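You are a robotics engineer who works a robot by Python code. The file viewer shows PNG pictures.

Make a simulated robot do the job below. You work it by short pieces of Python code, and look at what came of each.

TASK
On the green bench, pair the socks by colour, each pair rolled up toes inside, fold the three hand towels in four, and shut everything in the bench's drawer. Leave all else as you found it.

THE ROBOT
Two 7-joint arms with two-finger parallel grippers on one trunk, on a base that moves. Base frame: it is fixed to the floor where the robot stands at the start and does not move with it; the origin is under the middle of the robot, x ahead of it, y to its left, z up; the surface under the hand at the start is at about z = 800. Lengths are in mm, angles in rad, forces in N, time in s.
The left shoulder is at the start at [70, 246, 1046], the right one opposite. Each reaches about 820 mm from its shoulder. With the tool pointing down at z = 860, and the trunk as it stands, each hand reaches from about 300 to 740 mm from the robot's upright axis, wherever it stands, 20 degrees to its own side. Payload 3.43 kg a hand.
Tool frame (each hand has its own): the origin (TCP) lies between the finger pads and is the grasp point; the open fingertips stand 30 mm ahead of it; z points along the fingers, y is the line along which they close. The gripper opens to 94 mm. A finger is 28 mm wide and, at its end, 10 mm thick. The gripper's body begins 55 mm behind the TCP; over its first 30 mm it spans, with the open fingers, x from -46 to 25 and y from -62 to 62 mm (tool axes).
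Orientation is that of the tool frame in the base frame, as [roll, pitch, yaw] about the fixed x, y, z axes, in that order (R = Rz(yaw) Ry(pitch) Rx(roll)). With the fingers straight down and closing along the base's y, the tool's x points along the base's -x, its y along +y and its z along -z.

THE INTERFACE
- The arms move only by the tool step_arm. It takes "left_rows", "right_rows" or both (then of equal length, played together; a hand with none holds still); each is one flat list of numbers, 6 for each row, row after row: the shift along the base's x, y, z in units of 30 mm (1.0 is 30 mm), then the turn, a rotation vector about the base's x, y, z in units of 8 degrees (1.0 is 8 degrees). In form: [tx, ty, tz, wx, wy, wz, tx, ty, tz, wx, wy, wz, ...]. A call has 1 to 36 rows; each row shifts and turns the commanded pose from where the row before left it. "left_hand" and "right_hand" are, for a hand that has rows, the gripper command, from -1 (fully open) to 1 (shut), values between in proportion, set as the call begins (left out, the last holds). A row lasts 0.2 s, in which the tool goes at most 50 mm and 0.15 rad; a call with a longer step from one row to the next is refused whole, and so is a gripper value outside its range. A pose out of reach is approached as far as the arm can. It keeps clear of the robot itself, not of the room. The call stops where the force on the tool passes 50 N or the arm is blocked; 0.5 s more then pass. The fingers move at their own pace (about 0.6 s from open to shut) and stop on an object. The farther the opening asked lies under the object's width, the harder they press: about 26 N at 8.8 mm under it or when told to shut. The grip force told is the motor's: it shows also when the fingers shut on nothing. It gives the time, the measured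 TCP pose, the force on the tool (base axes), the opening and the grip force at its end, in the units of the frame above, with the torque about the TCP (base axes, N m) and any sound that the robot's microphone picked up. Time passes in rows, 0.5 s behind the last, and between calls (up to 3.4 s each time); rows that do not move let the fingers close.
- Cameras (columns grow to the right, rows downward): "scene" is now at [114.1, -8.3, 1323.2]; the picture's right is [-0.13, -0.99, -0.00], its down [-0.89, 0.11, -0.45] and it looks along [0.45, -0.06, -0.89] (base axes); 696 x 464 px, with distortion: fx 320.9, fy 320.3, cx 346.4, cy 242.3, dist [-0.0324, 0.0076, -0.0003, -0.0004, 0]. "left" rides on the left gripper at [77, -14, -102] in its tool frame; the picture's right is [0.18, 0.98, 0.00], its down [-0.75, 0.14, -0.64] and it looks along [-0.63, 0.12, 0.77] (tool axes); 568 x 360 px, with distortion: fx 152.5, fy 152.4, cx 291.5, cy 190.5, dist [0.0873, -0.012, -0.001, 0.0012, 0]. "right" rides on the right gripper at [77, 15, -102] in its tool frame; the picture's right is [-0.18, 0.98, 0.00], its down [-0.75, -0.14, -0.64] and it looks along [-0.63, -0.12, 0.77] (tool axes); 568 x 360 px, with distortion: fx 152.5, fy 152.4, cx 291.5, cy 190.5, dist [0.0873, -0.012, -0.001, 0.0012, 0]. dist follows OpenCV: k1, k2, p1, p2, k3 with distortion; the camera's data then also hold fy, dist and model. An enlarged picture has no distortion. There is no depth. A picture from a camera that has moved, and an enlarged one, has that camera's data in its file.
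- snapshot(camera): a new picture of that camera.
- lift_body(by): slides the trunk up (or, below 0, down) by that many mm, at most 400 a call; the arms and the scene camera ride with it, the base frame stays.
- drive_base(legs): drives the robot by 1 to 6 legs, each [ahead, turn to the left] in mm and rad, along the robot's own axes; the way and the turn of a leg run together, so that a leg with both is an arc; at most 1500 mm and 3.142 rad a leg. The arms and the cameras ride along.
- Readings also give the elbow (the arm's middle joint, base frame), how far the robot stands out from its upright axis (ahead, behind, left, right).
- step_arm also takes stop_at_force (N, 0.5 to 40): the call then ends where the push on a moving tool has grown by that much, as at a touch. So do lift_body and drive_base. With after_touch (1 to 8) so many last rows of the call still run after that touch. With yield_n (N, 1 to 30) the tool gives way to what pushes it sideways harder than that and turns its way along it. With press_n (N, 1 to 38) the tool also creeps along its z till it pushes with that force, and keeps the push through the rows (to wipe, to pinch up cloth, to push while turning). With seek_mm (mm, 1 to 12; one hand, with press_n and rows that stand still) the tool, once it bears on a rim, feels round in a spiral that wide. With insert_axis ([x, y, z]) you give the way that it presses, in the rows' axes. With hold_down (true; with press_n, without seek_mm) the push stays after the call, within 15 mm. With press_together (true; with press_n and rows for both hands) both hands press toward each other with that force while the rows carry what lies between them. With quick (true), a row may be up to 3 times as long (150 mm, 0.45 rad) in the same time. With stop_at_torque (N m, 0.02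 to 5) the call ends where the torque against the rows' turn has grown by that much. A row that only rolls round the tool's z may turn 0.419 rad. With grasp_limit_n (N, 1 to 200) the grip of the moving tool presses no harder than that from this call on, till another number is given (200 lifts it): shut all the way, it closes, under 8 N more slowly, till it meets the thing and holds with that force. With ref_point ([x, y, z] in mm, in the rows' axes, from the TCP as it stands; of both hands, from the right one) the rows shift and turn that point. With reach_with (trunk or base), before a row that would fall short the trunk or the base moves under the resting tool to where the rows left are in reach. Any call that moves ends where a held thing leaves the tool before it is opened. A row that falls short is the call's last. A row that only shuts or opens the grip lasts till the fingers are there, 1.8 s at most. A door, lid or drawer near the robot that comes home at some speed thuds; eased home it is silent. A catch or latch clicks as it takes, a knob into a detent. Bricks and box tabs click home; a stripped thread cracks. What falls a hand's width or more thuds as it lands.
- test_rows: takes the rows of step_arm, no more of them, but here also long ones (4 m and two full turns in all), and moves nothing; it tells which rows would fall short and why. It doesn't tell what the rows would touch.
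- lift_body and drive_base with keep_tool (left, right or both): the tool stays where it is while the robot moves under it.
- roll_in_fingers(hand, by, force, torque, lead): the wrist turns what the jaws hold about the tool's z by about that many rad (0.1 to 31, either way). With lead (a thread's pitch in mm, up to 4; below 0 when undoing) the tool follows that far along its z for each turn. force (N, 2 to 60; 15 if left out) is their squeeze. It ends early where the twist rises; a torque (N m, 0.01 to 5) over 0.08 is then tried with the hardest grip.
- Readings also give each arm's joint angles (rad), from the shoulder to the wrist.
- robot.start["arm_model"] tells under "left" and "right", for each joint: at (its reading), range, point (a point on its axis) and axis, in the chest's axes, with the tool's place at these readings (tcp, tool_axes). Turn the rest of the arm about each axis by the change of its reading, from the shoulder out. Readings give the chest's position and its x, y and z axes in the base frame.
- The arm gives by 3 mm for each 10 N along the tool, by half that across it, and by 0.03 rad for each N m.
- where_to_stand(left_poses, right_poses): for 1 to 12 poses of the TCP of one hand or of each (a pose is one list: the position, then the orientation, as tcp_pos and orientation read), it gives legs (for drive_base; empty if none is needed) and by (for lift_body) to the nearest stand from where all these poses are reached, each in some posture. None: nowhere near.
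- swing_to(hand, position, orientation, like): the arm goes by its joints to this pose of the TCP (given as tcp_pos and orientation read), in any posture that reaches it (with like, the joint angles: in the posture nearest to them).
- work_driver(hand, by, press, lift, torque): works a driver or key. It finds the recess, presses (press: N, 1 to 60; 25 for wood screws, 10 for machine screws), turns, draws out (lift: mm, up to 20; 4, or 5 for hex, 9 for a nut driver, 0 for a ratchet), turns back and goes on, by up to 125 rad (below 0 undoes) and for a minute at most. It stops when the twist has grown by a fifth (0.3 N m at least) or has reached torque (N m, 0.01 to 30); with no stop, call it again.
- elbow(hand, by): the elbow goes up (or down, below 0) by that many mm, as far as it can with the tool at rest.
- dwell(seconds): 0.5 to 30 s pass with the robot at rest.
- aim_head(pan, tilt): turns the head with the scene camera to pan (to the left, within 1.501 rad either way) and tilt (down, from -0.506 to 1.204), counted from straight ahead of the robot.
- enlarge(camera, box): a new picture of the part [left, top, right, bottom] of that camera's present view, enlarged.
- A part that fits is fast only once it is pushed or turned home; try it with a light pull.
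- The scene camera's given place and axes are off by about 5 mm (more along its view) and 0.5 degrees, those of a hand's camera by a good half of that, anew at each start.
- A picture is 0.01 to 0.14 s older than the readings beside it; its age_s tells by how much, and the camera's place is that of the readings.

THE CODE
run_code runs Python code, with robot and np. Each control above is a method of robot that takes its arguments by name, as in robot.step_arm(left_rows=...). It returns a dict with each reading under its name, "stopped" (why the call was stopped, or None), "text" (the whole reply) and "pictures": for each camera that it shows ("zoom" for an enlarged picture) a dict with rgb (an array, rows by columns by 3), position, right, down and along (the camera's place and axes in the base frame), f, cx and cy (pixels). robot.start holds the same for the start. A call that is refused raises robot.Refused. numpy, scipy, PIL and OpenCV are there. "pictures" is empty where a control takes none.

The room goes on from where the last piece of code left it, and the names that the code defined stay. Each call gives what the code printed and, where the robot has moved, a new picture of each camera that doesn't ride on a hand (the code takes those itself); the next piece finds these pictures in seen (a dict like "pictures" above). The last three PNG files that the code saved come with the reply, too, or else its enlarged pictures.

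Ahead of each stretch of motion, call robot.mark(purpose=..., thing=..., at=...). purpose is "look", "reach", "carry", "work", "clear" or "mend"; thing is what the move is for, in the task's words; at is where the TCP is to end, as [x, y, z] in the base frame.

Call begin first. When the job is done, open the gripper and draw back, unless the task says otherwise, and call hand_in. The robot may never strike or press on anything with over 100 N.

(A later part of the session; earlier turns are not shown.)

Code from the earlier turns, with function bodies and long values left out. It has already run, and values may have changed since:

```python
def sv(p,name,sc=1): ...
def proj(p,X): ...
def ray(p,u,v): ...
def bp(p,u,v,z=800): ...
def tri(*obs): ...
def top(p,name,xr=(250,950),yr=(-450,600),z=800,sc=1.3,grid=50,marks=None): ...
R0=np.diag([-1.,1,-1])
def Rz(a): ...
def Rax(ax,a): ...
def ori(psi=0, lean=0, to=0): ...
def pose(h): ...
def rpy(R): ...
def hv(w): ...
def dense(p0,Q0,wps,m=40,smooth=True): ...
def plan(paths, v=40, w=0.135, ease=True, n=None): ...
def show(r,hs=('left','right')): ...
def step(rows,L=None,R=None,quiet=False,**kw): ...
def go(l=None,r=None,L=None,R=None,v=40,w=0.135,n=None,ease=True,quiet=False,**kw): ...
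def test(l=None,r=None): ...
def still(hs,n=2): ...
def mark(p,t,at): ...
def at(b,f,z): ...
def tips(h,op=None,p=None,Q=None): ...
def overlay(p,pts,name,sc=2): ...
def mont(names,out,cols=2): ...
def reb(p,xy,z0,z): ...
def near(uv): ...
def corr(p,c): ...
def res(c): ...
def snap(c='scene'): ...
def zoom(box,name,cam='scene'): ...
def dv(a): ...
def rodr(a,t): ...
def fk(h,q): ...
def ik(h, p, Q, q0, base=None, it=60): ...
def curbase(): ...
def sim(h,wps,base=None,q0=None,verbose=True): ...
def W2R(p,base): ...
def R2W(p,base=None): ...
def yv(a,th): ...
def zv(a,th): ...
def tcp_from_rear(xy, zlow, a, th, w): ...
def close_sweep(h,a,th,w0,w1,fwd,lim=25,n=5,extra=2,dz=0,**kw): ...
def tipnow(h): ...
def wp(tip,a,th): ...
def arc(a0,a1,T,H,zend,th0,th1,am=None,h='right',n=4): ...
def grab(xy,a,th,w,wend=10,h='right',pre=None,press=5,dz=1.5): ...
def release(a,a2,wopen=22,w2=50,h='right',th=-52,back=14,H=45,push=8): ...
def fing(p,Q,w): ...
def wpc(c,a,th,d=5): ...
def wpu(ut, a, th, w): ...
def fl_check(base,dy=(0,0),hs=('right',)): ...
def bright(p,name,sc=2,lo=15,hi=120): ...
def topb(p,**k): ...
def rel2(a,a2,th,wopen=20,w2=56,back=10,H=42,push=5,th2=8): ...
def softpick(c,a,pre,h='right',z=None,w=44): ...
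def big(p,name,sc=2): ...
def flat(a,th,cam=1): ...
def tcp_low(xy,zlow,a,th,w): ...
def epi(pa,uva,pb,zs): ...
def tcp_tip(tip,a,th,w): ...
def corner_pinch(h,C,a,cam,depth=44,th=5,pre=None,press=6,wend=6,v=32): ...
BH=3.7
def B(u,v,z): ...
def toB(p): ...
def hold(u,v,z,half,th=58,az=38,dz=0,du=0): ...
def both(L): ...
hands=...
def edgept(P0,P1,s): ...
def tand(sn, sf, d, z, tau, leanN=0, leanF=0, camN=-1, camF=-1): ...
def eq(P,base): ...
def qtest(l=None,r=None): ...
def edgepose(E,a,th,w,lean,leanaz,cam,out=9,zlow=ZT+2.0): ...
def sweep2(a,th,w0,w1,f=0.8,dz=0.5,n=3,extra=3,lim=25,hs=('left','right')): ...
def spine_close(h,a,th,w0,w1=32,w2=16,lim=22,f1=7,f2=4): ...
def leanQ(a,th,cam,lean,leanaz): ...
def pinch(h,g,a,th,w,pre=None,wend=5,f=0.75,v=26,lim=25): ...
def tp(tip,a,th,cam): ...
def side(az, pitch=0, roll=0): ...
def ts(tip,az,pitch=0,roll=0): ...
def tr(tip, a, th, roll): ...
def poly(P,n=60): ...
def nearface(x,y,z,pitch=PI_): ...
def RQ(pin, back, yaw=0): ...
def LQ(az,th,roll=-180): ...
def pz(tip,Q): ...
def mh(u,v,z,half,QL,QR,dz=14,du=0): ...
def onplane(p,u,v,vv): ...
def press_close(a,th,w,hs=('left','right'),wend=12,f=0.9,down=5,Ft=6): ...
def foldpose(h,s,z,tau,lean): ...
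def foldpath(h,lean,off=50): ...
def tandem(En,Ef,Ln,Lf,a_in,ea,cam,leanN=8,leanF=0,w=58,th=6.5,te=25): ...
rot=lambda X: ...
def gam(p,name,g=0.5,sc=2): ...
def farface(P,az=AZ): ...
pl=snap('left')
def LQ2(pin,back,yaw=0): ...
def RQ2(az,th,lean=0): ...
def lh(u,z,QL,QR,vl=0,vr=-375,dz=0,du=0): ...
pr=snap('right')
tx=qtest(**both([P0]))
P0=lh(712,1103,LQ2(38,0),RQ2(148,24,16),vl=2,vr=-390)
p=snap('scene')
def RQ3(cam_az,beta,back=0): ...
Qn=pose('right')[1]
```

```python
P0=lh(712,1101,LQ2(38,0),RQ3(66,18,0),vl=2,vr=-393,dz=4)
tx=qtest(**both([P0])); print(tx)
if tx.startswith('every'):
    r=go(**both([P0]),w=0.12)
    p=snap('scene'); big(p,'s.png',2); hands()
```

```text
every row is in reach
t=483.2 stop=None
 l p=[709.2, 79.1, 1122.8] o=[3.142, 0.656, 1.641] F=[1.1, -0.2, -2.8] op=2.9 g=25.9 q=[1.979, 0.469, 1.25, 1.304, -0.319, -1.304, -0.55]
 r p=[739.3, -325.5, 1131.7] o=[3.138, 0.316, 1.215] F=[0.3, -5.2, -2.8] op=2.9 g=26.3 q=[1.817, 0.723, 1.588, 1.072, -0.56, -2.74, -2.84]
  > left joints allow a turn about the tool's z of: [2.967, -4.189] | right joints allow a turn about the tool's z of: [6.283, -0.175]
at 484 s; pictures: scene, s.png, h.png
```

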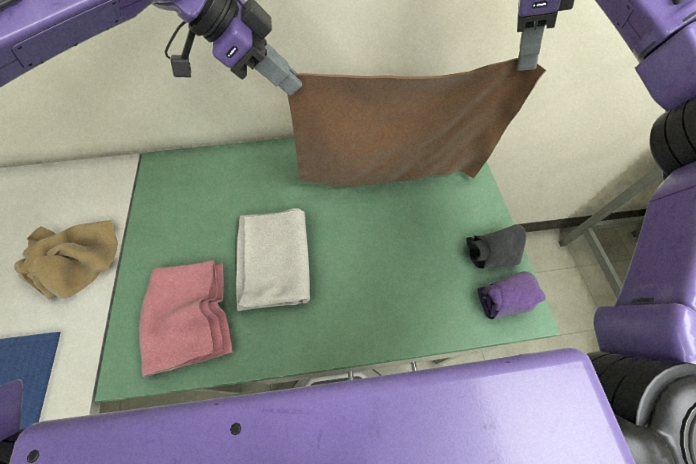

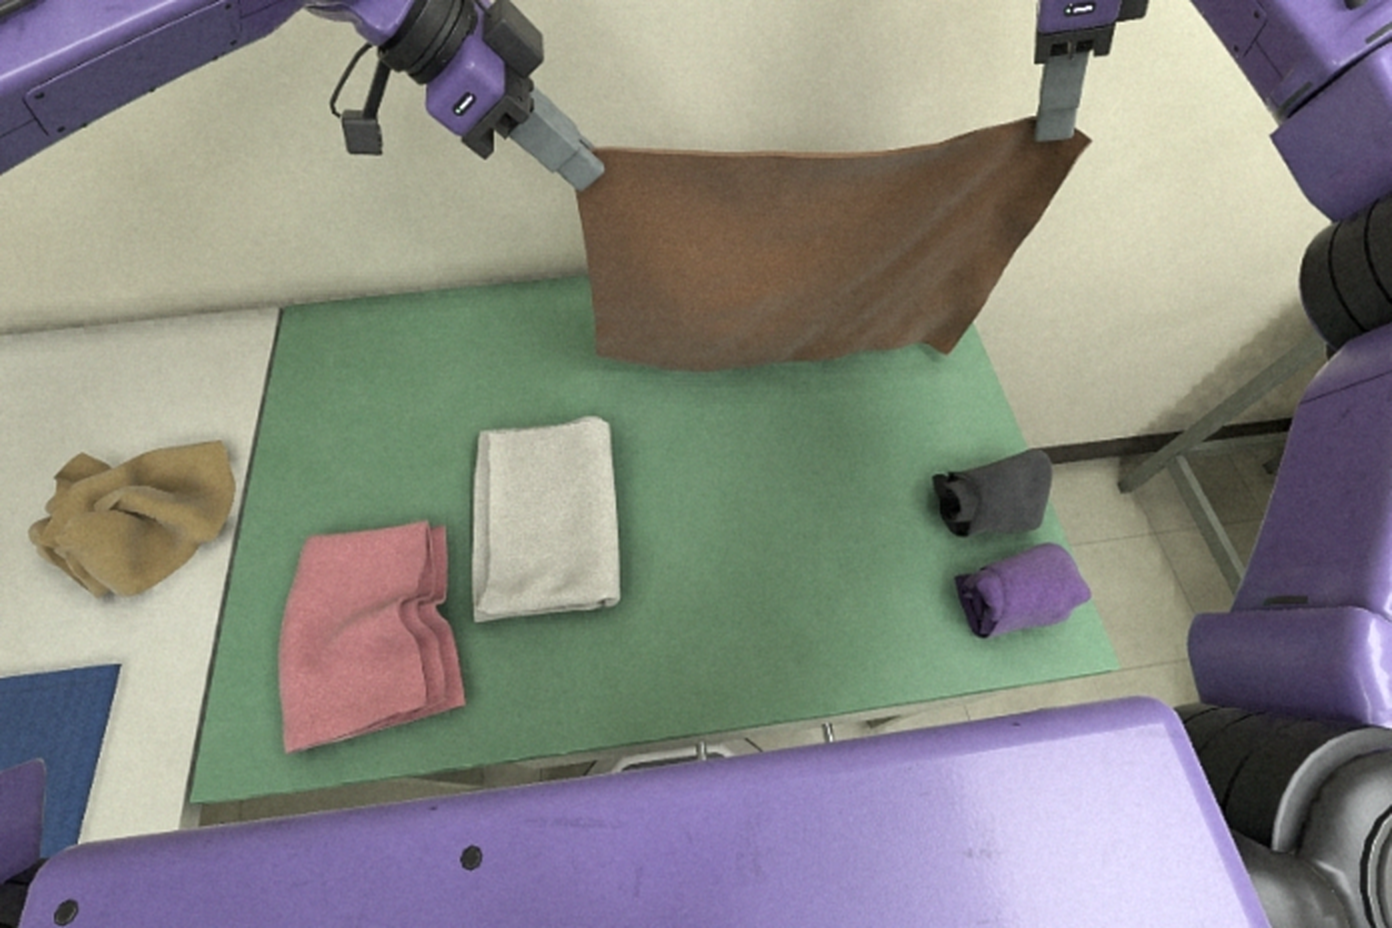

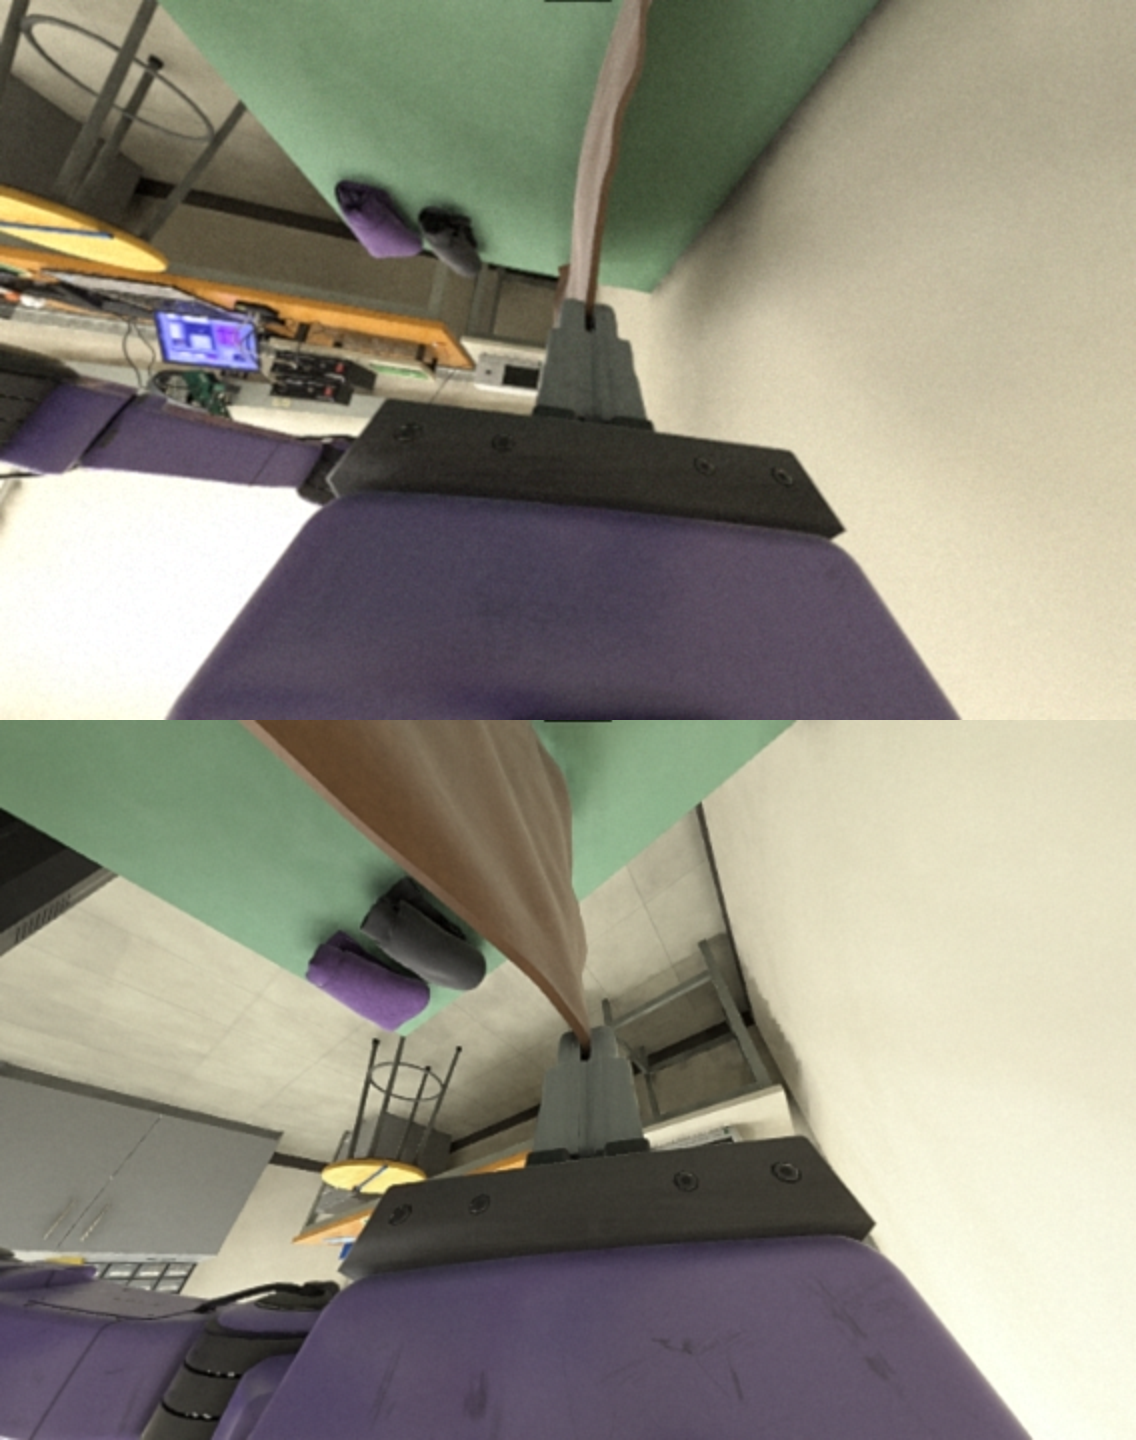

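```python
VL,VR=-2,-401
Ls=[lh(712,1074,LQ2(38,0),RQ3(66,18),VL,VR,dz=4),lh(665,1050,LQ2(38,3),RQ3(66,18),VL,VR,dz=4),lh(592,1018,LQ2(36,8),RQ3(66,18),VL,VR,dz=4),lh(570,985,LQ2(34,10),RQ3(64,18),VL,VR,dz=4)]
tx=qtest(**both(Ls)); print(tx)
if tx.startswith('every'):
    mark('work','brown towel',Ls[-1][1][0])
    r=go(**both(Ls),v=20)
    p=snap('scene'); big(p,'s.png',2); hands(); top(p,'t.png',xr=(500,850),yr=(-450,150),sc=2,z=804)
```

```text
every row is in reach
t=486.8 stop=None
 l p=[571.8, 64.2, 1007.3] o=[-2.934, 0.583, 1.752] F=[1.3, -1.0, -2.9] op=2.9 g=26.3 q=[1.965, 0.644, 1.103, 1.868, -0.545, -0.991, -0.396]
 r p=[597.6, -341.5, 1015.5] o=[-3.14, 0.316, 1.183] F=[0.8, -4.9, -2.8] op=2.9 g=25.9 q=[1.613, 1.257, 1.595, 1.894, -0.742, -2.452, -2.71]
  > left joints allow a turn about the tool's z of: [3.316, -4.538] | right joints allow a turn about the tool's z of: [6.283, -0.349]
at 487 s; pictures: scene, s.png, h.png, t.png
```

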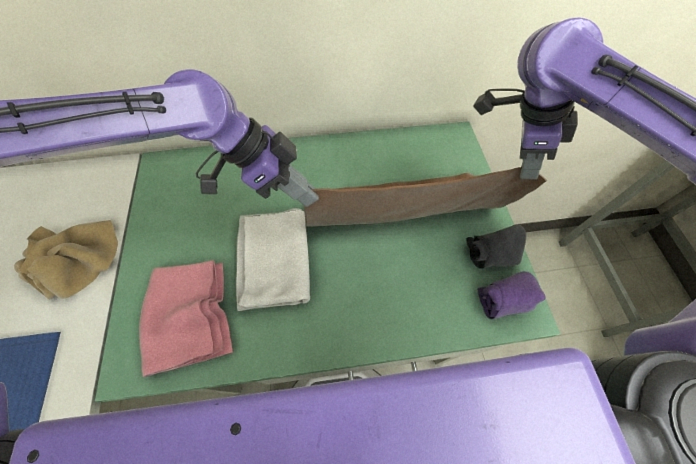

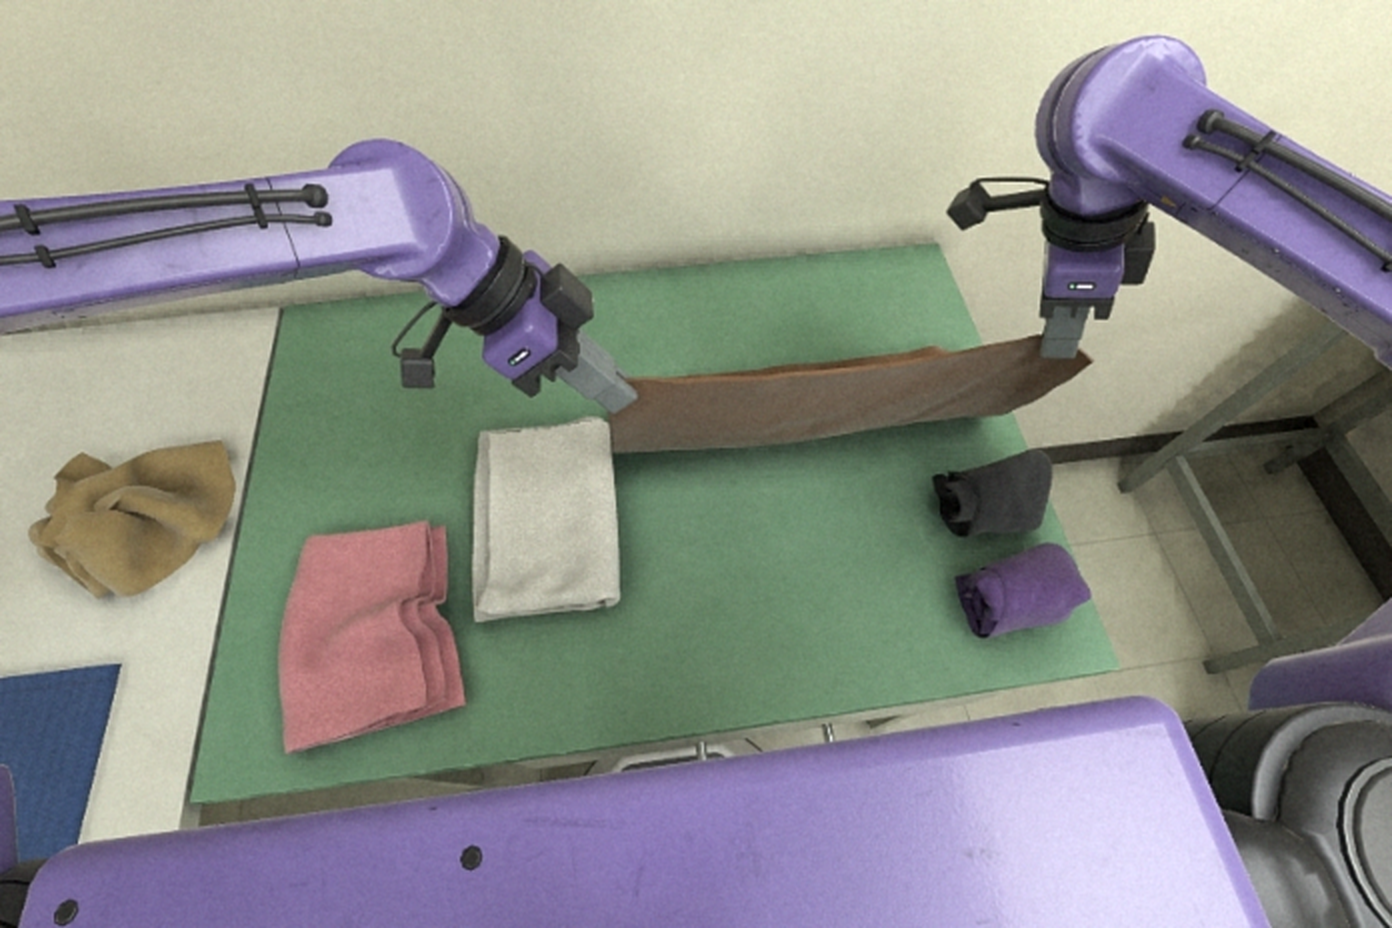

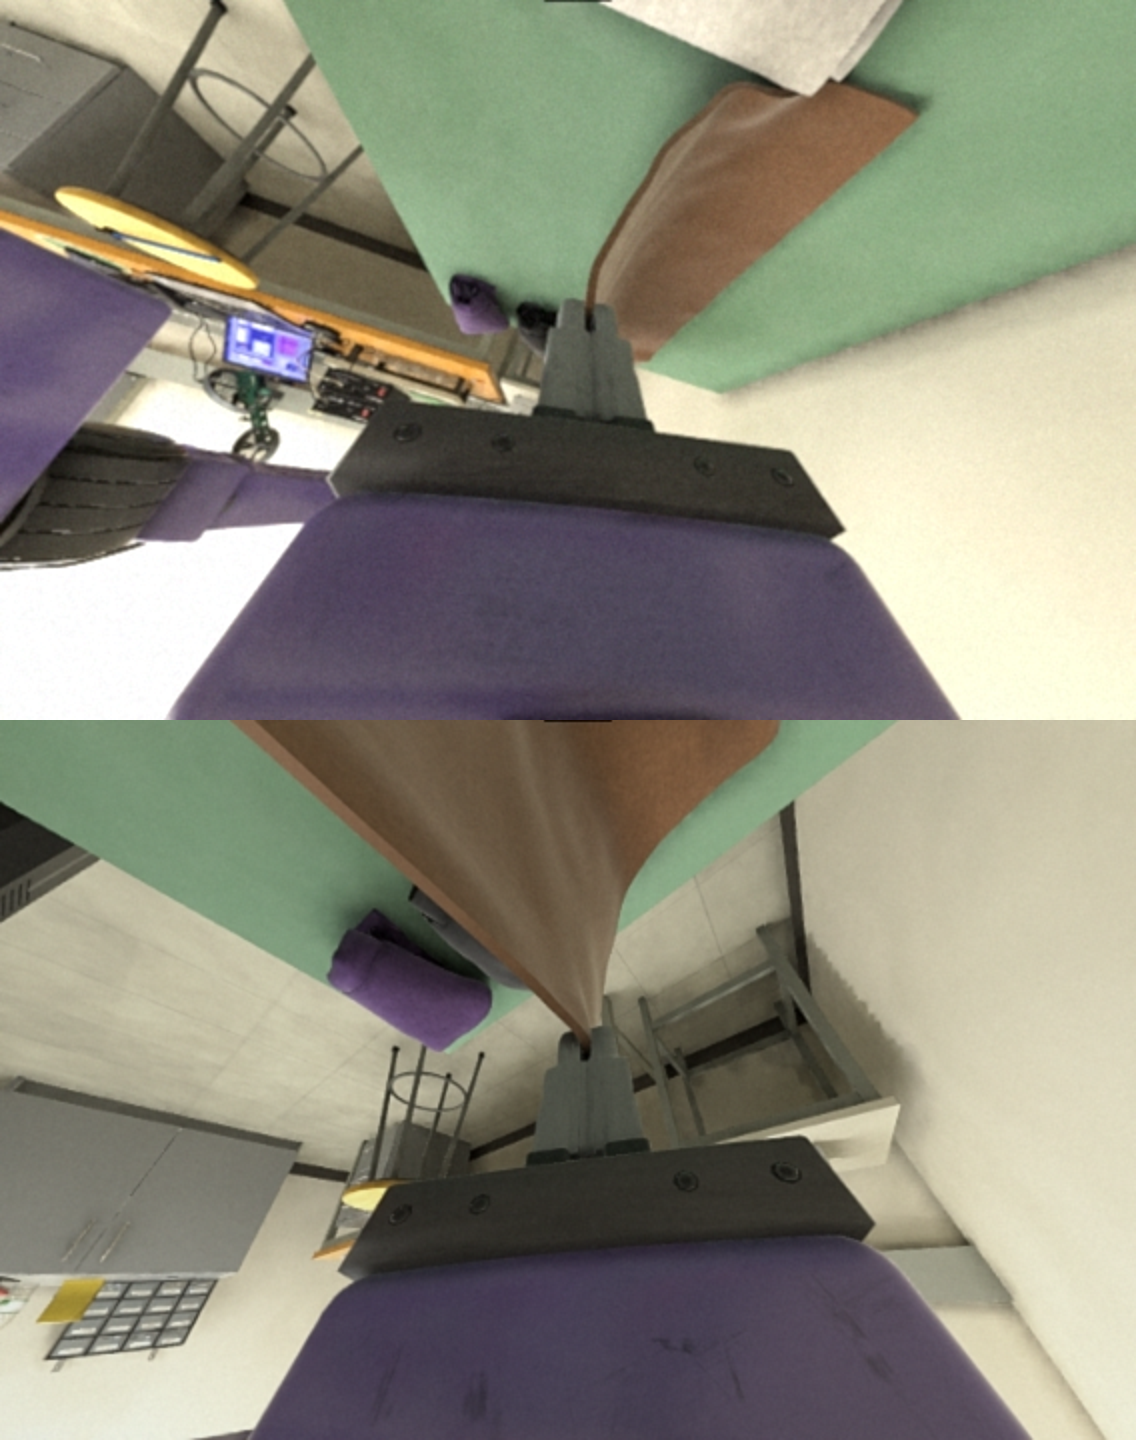

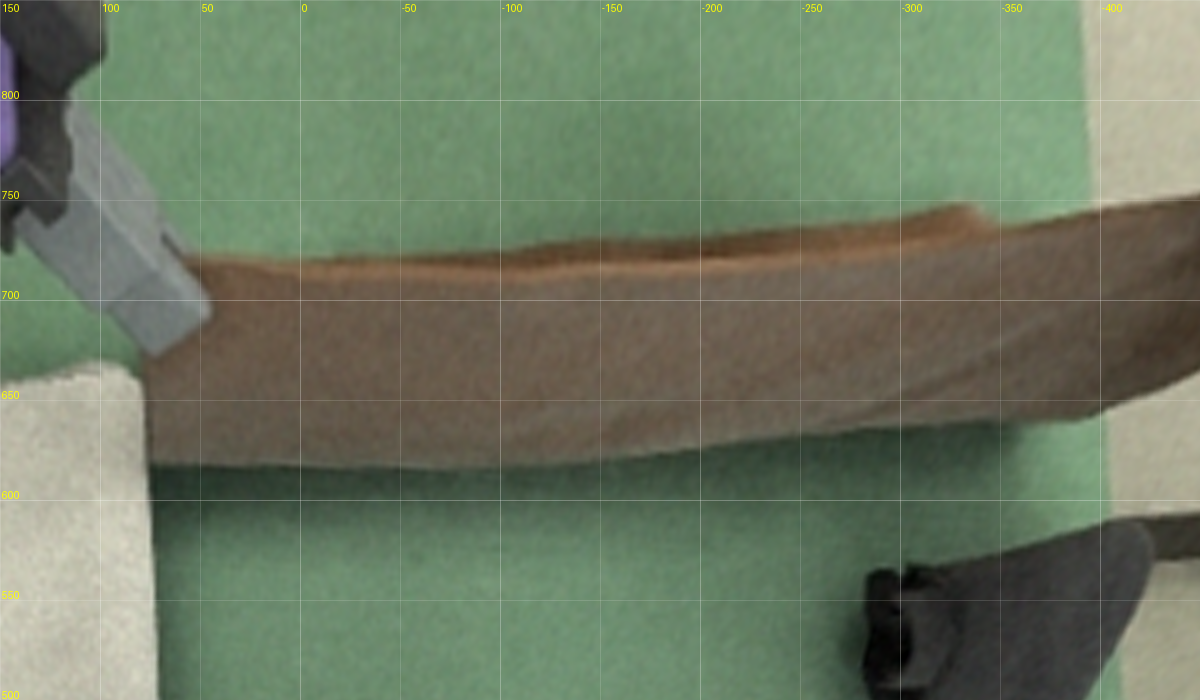

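```python
c=zoom([440,160,500,200],'a.png'); b=zoom([320,0,440,90],'b.png','right'); a=zoom([340,10,480,110],'c.png','left')
print(toB(bp(pl,459.5,57.5,803)).round(), toB(bp(pl,415,40,803)).round())
```

```text
[716.  20. 803.] [660.  22. 803.]
at 487 s; pictures: a.png, b.png, c.png
```

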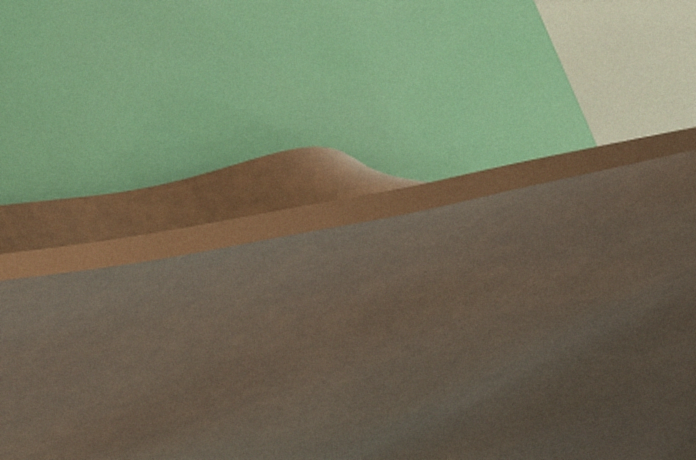

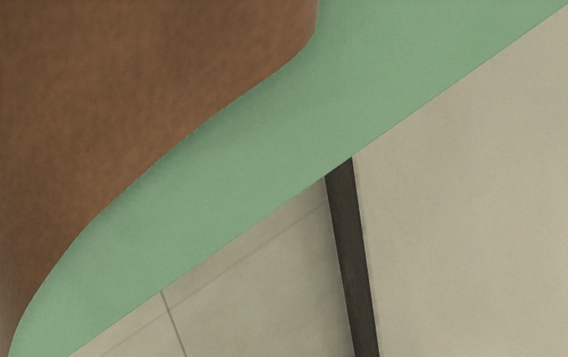

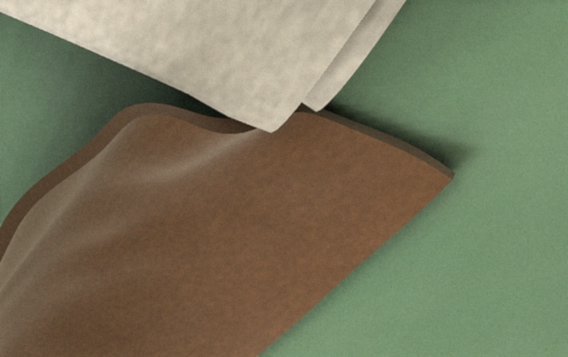

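```python
import inspect
p=snap('scene'); big(p,'s.png',2)
hands()
```

```text
at 487 s; pictures: s.png, h.png
```

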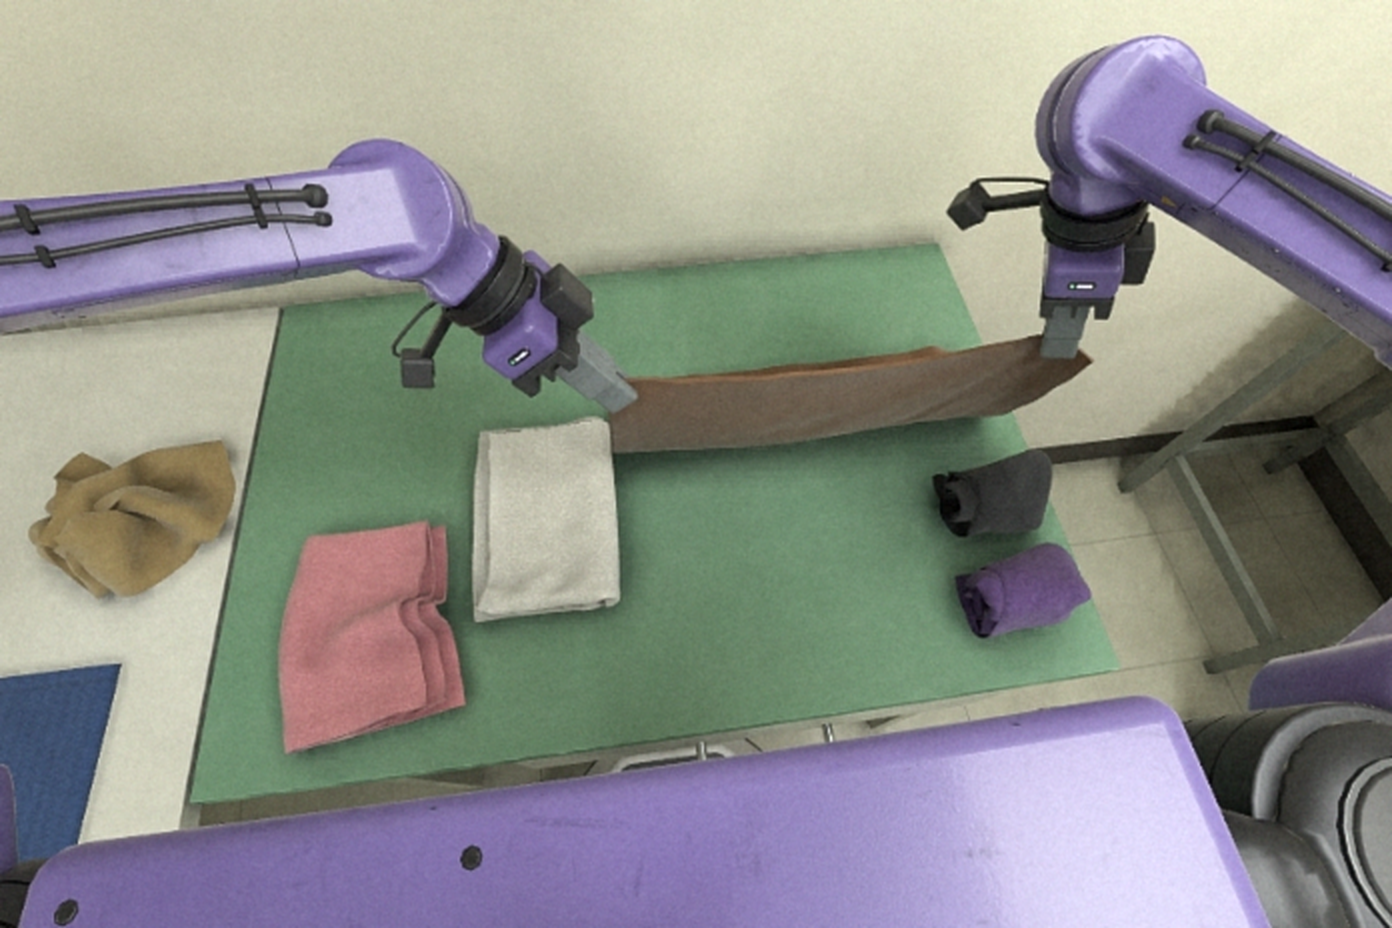

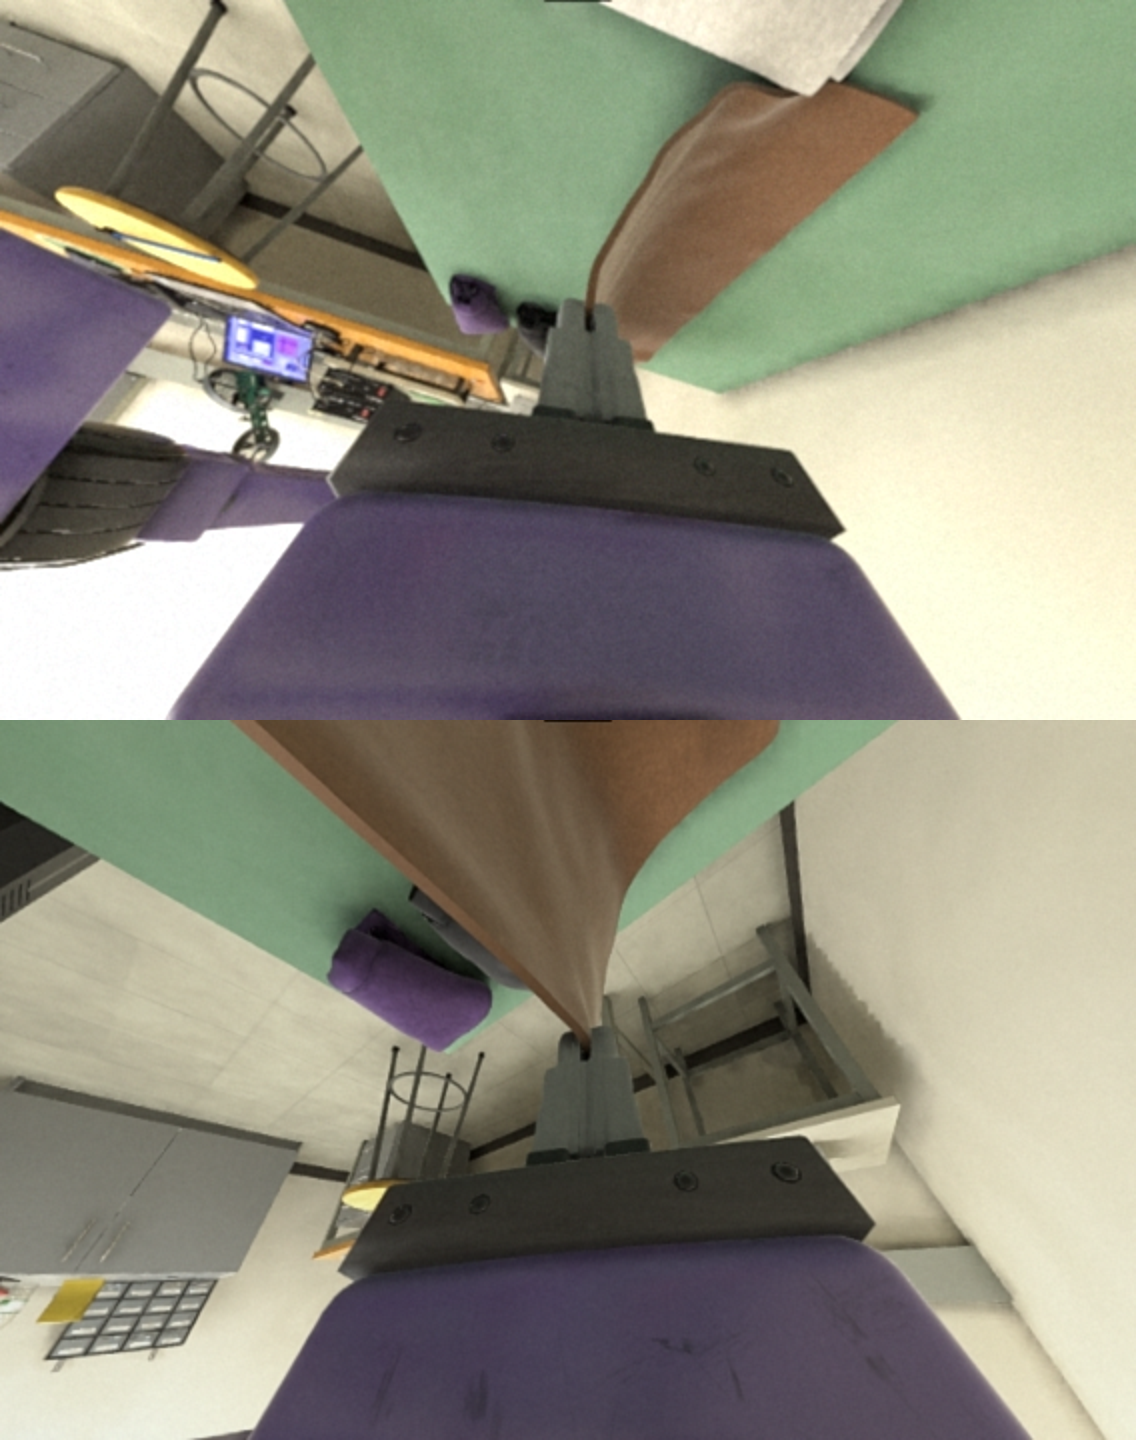

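```python
print(toB(tipnow('left')),toB(tipnow('right')))
VL,VR=-2,-401
P1=[lh(556,958,LQ2(34,10),RQ3(62,18),VL,VR,dz=4),
    lh(566,930,LQ2(33,10),RQ3(60,18),VL,VR,dz=4),
    lh(620,905,LQ2(31,9),RQ3(56,17,-2),VL,VR,dz=3),
    lh(668,872,LQ2(29,8),RQ3(52,16,-4),VL,VR,dz=2),
    lh(695,845,LQ2(28,6),RQ3(50,16,-5),VL,VR,dz=1)]
print(qtest(**both(P1)))
print(qtest(**both(P1+[lh(703,816,LQ2(28,6),RQ3(50,16,-5),VL,VR)])))
top(pl,'t1.png',xr=(480,850),yr=(-430,250),sc=1.6,z=803)
top(pr,'t2.png',xr=(480,850),yr=(-430,250),sc=1.6,z=803)
```

```text
[569.65163162  -2.57731987 982.79326185] [ 569.35959845 -400.68993064  986.98545355]
every row is in reach
every row is in reach
at 487 s; pictures: scene, t1.png, t2.png
```

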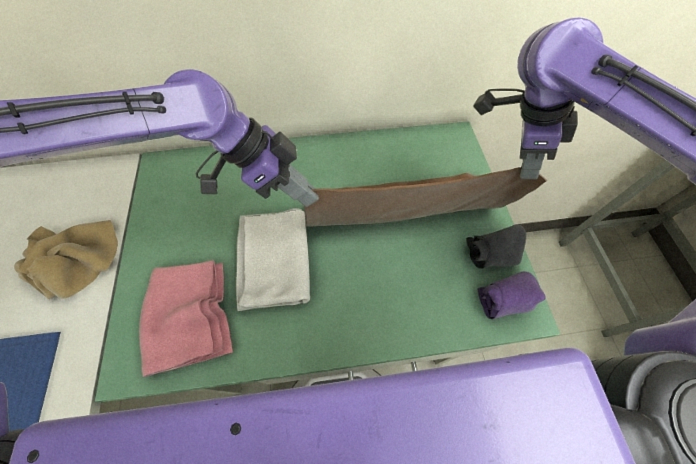

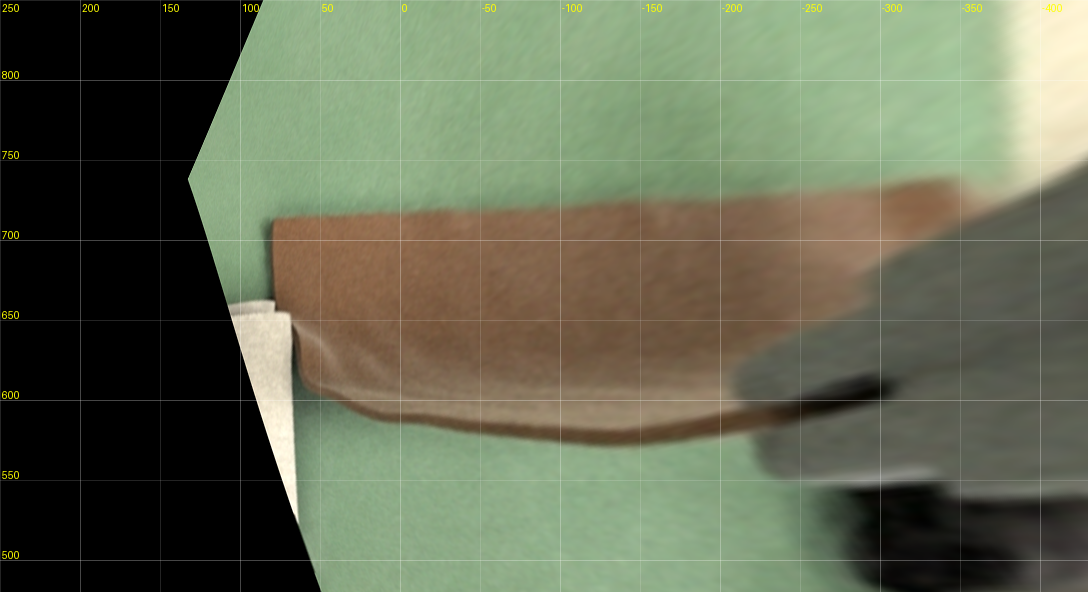

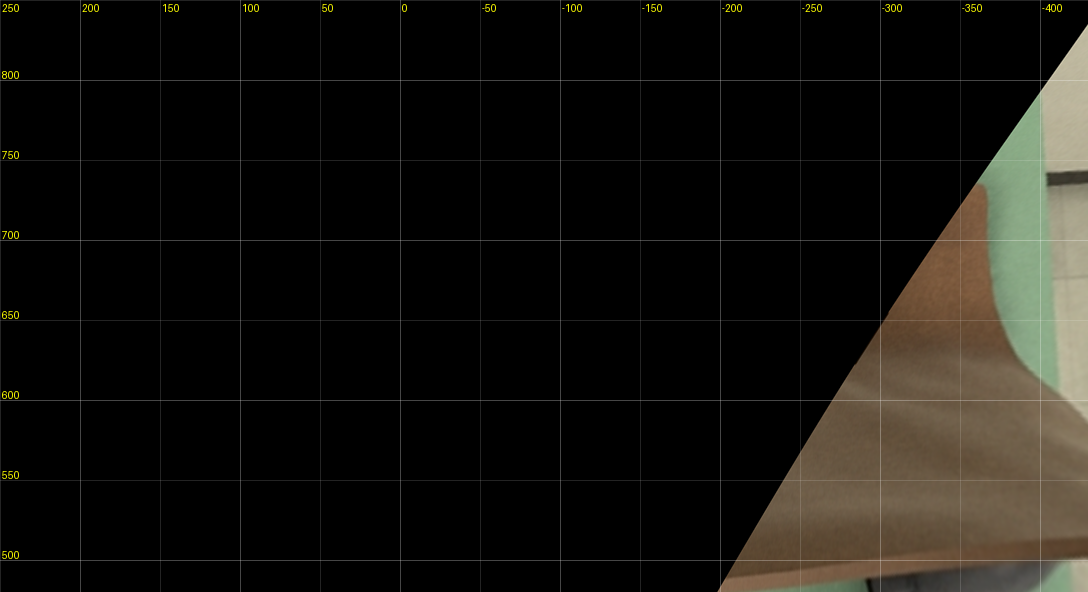

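```python
VL,VR=1,-398
P1=[lh(556,958,LQ2(34,10),RQ3(62,18),-2,-401,dz=4),
    lh(564,928,LQ2(33,10),RQ3(60,18),-2,-401,dz=4),
    lh(620,903,LQ2(31,9),RQ3(56,17,-2),-1,-400,dz=3),
    lh(664,872,LQ2(29,8),RQ3(52,16,-4),VL,VR,dz=2),
    lh(688,846,LQ2(28,6),RQ3(50,16,-5),VL,VR,dz=1)]
mark('work','brown towel',P1[-1][0][0])
r=go(**both(P1),v=16)
p=snap('scene'); big(p,'s.png',2); hands()
```

```text
t=490.4 stop=None
 l p=[688.2, 73.1, 871.9] o=[-3.021, 0.494, 1.691] F=[0.8, -1.1, -2.5] op=2.9 g=26.0 q=[1.616, 0.342, 1.089, 1.237, -0.565, -1.042, -0.696]
 r p=[714.9, -332.3, 875.4] o=[3.074, 0.223, 0.92] F=[0.0, -5.1, -2.9] op=2.9 g=25.8 q=[1.3, 0.888, 1.662, 1.297, -1.239, -1.925, -2.965]
  > left joints allow a turn about the tool's z of: [2.618, -4.538] | right joints allow a turn about the tool's z of: [6.109, 0.0]
at 490 s; pictures: scene, s.png, h.png
```

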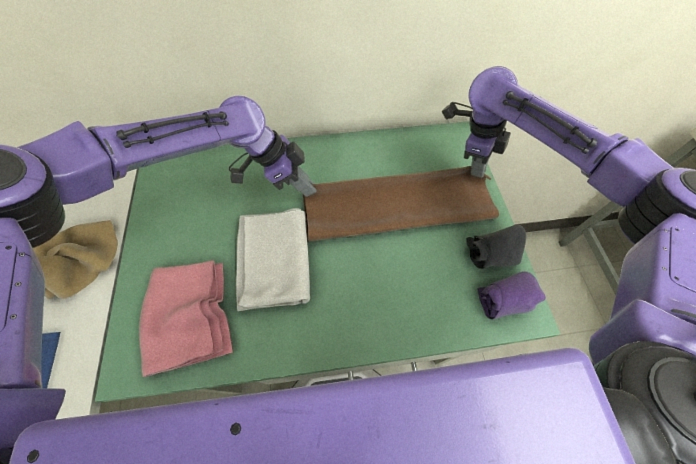

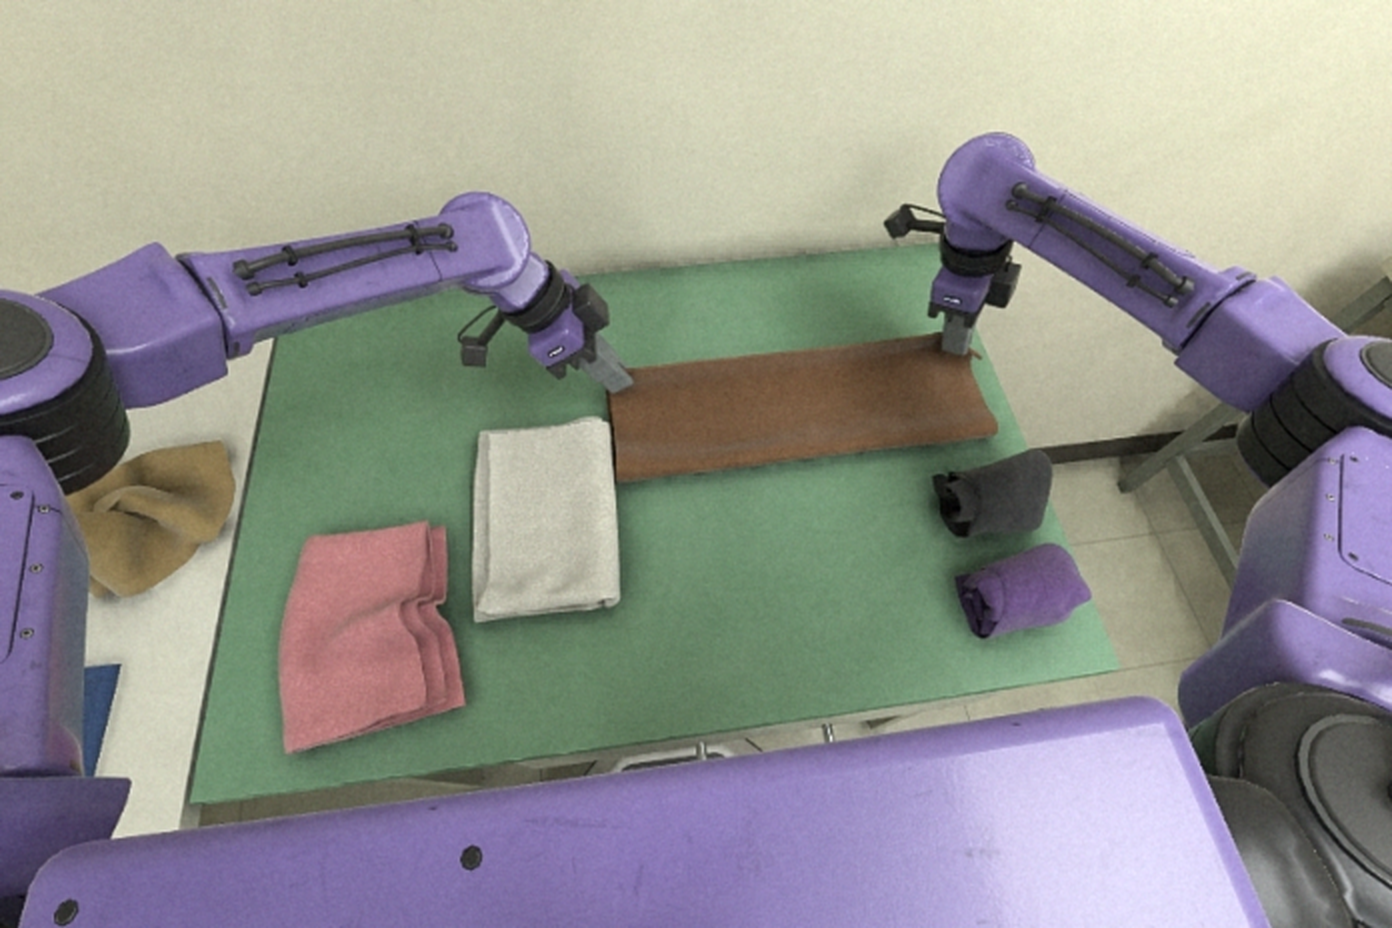

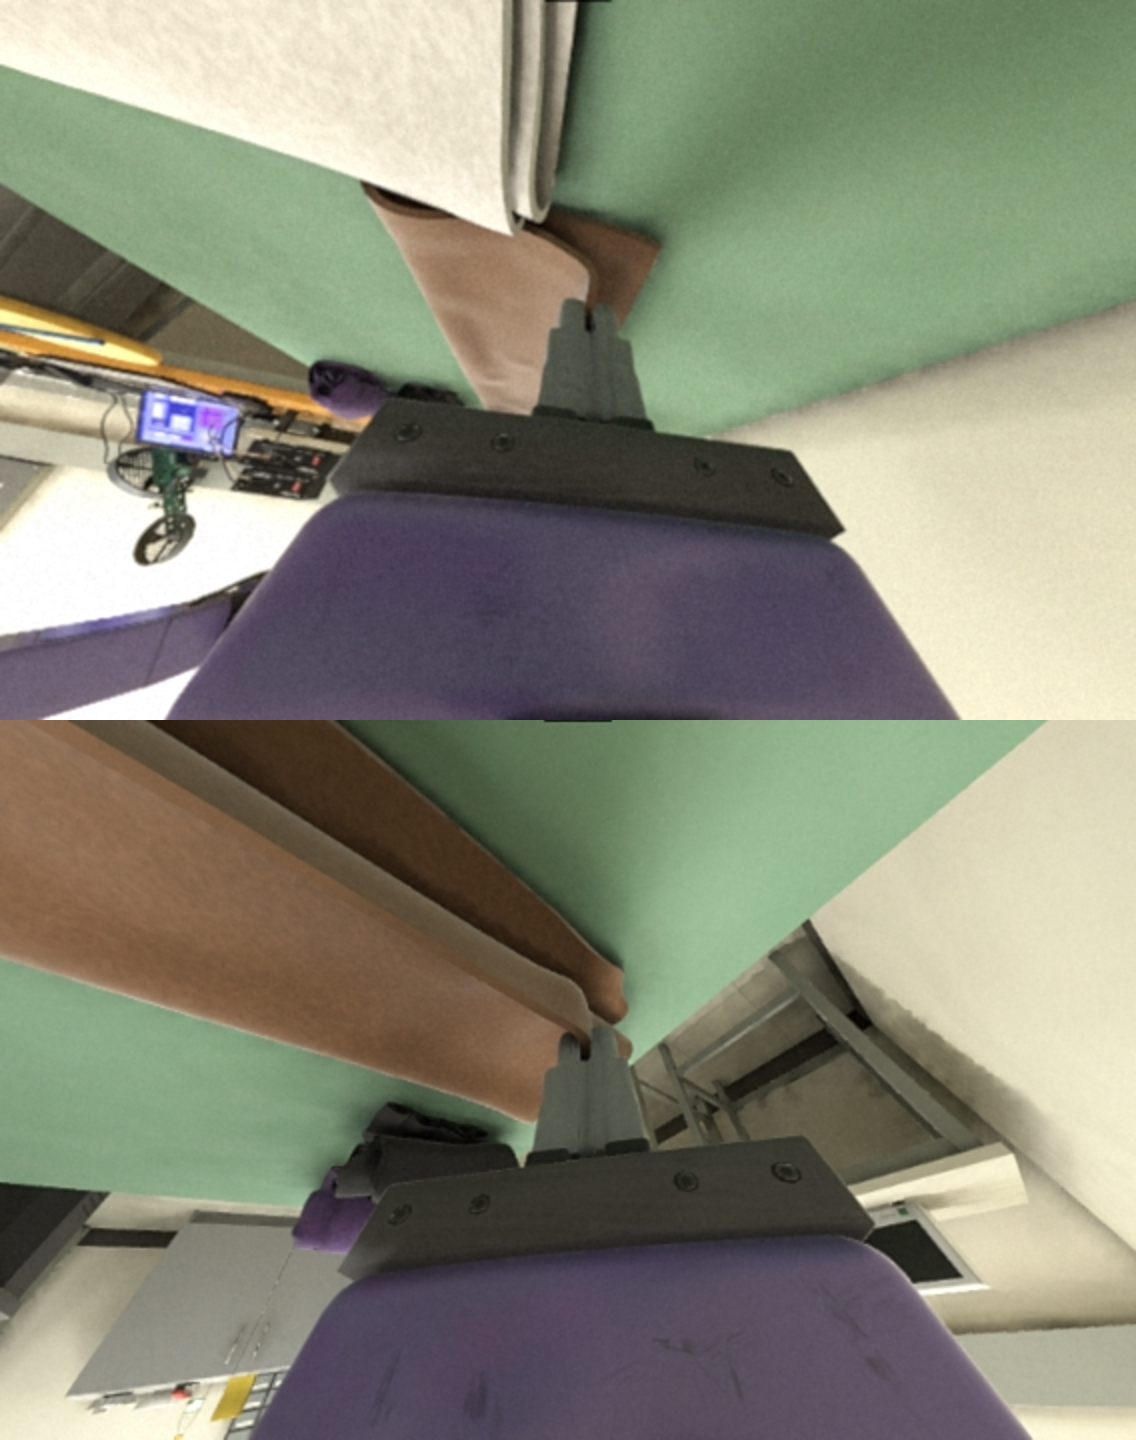

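```python
z1=zoom((430,140,530,230),'z1.png')
z2=zoom((270,160,370,250),'z2.png')
a=top(pr,None,xr=(540,800),yr=(-430,100),sc=2,z=803)
top(pr,'t2.png',xr=(540,800),yr=(-430,100),sc=2,z=803)
print(toB(bp(pl,661/2,243/2,803)), toB(bp(pr,622/2,(968-720)/2,803)),toB(bp(pr,628/2,(1005-720)/2,803)),toB(bp(pr,333/2,1/2,803)),toB(bp(pr,560/2,(920-720)/2,803)))
```

```text
[714.15432924  24.97583678 803.        ] [ 719.26959175 -405.75146247  803.        ] [ 705.46639992 -425.01246619  803.        ] [ 718.60151015 -284.42791092  803.        ] [ 717.94537076 -365.95549987  803.        ]
at 490 s; pictures: z1.png, z2.png, t2.png
```

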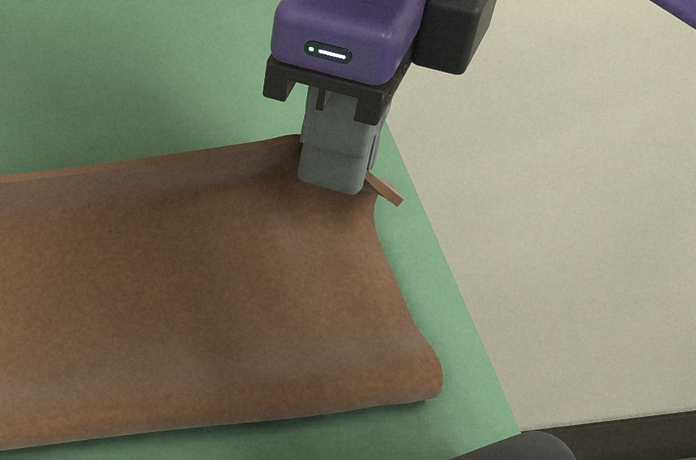

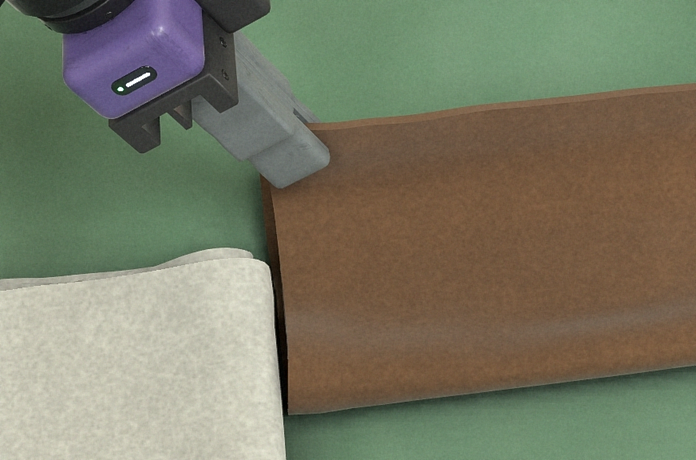

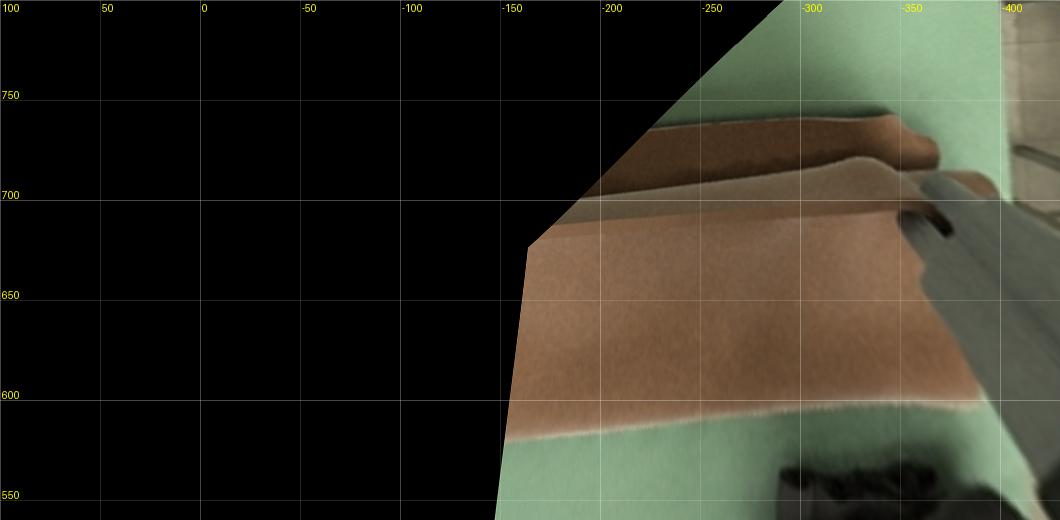

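```python
VL,VR=5,-394
QL,QR=LQ2(28,6),RQ3(50,16,-5)
Pd=[lh(699,830,QL,QR,VL,VR,du=5),lh(702,817,QL,QR,VL,VR,du=6,dz=-3)]
Ps=[lh(715,818,QL,QR,VL,VR,du=6,dz=-3),lh(738,822,QL,QR,VL,VR,du=6,dz=-3),lh(748,850,QL,RQ3(48,16,-5),VL,VR,du=6)]
print(qtest(**both(Pd+Ps)))
for h,k in(('left',0),('right',1)):
    print(tips(h,3,*Pd[-1][k])[:,2].min(), tips(h,20,*Pd[-1][k])[:,2].min(),tips(h,20,*Ps[0][k])[:,2].min())
```

```text
right hand would fall short: row 3, 4 (row 3: joint 7 at its end (1 is at the shoulder); short by 10.0 mm and 0.0 rad; another posture of the arm reaches the last pose; with reach_with the robot looks for a place from which the rows are in reach)
810.7613261942154 809.8728342564402 810.8728342564402
811.6418956401649 811.074391674614 812.074391674614
at 490 s; pictures: scene
```

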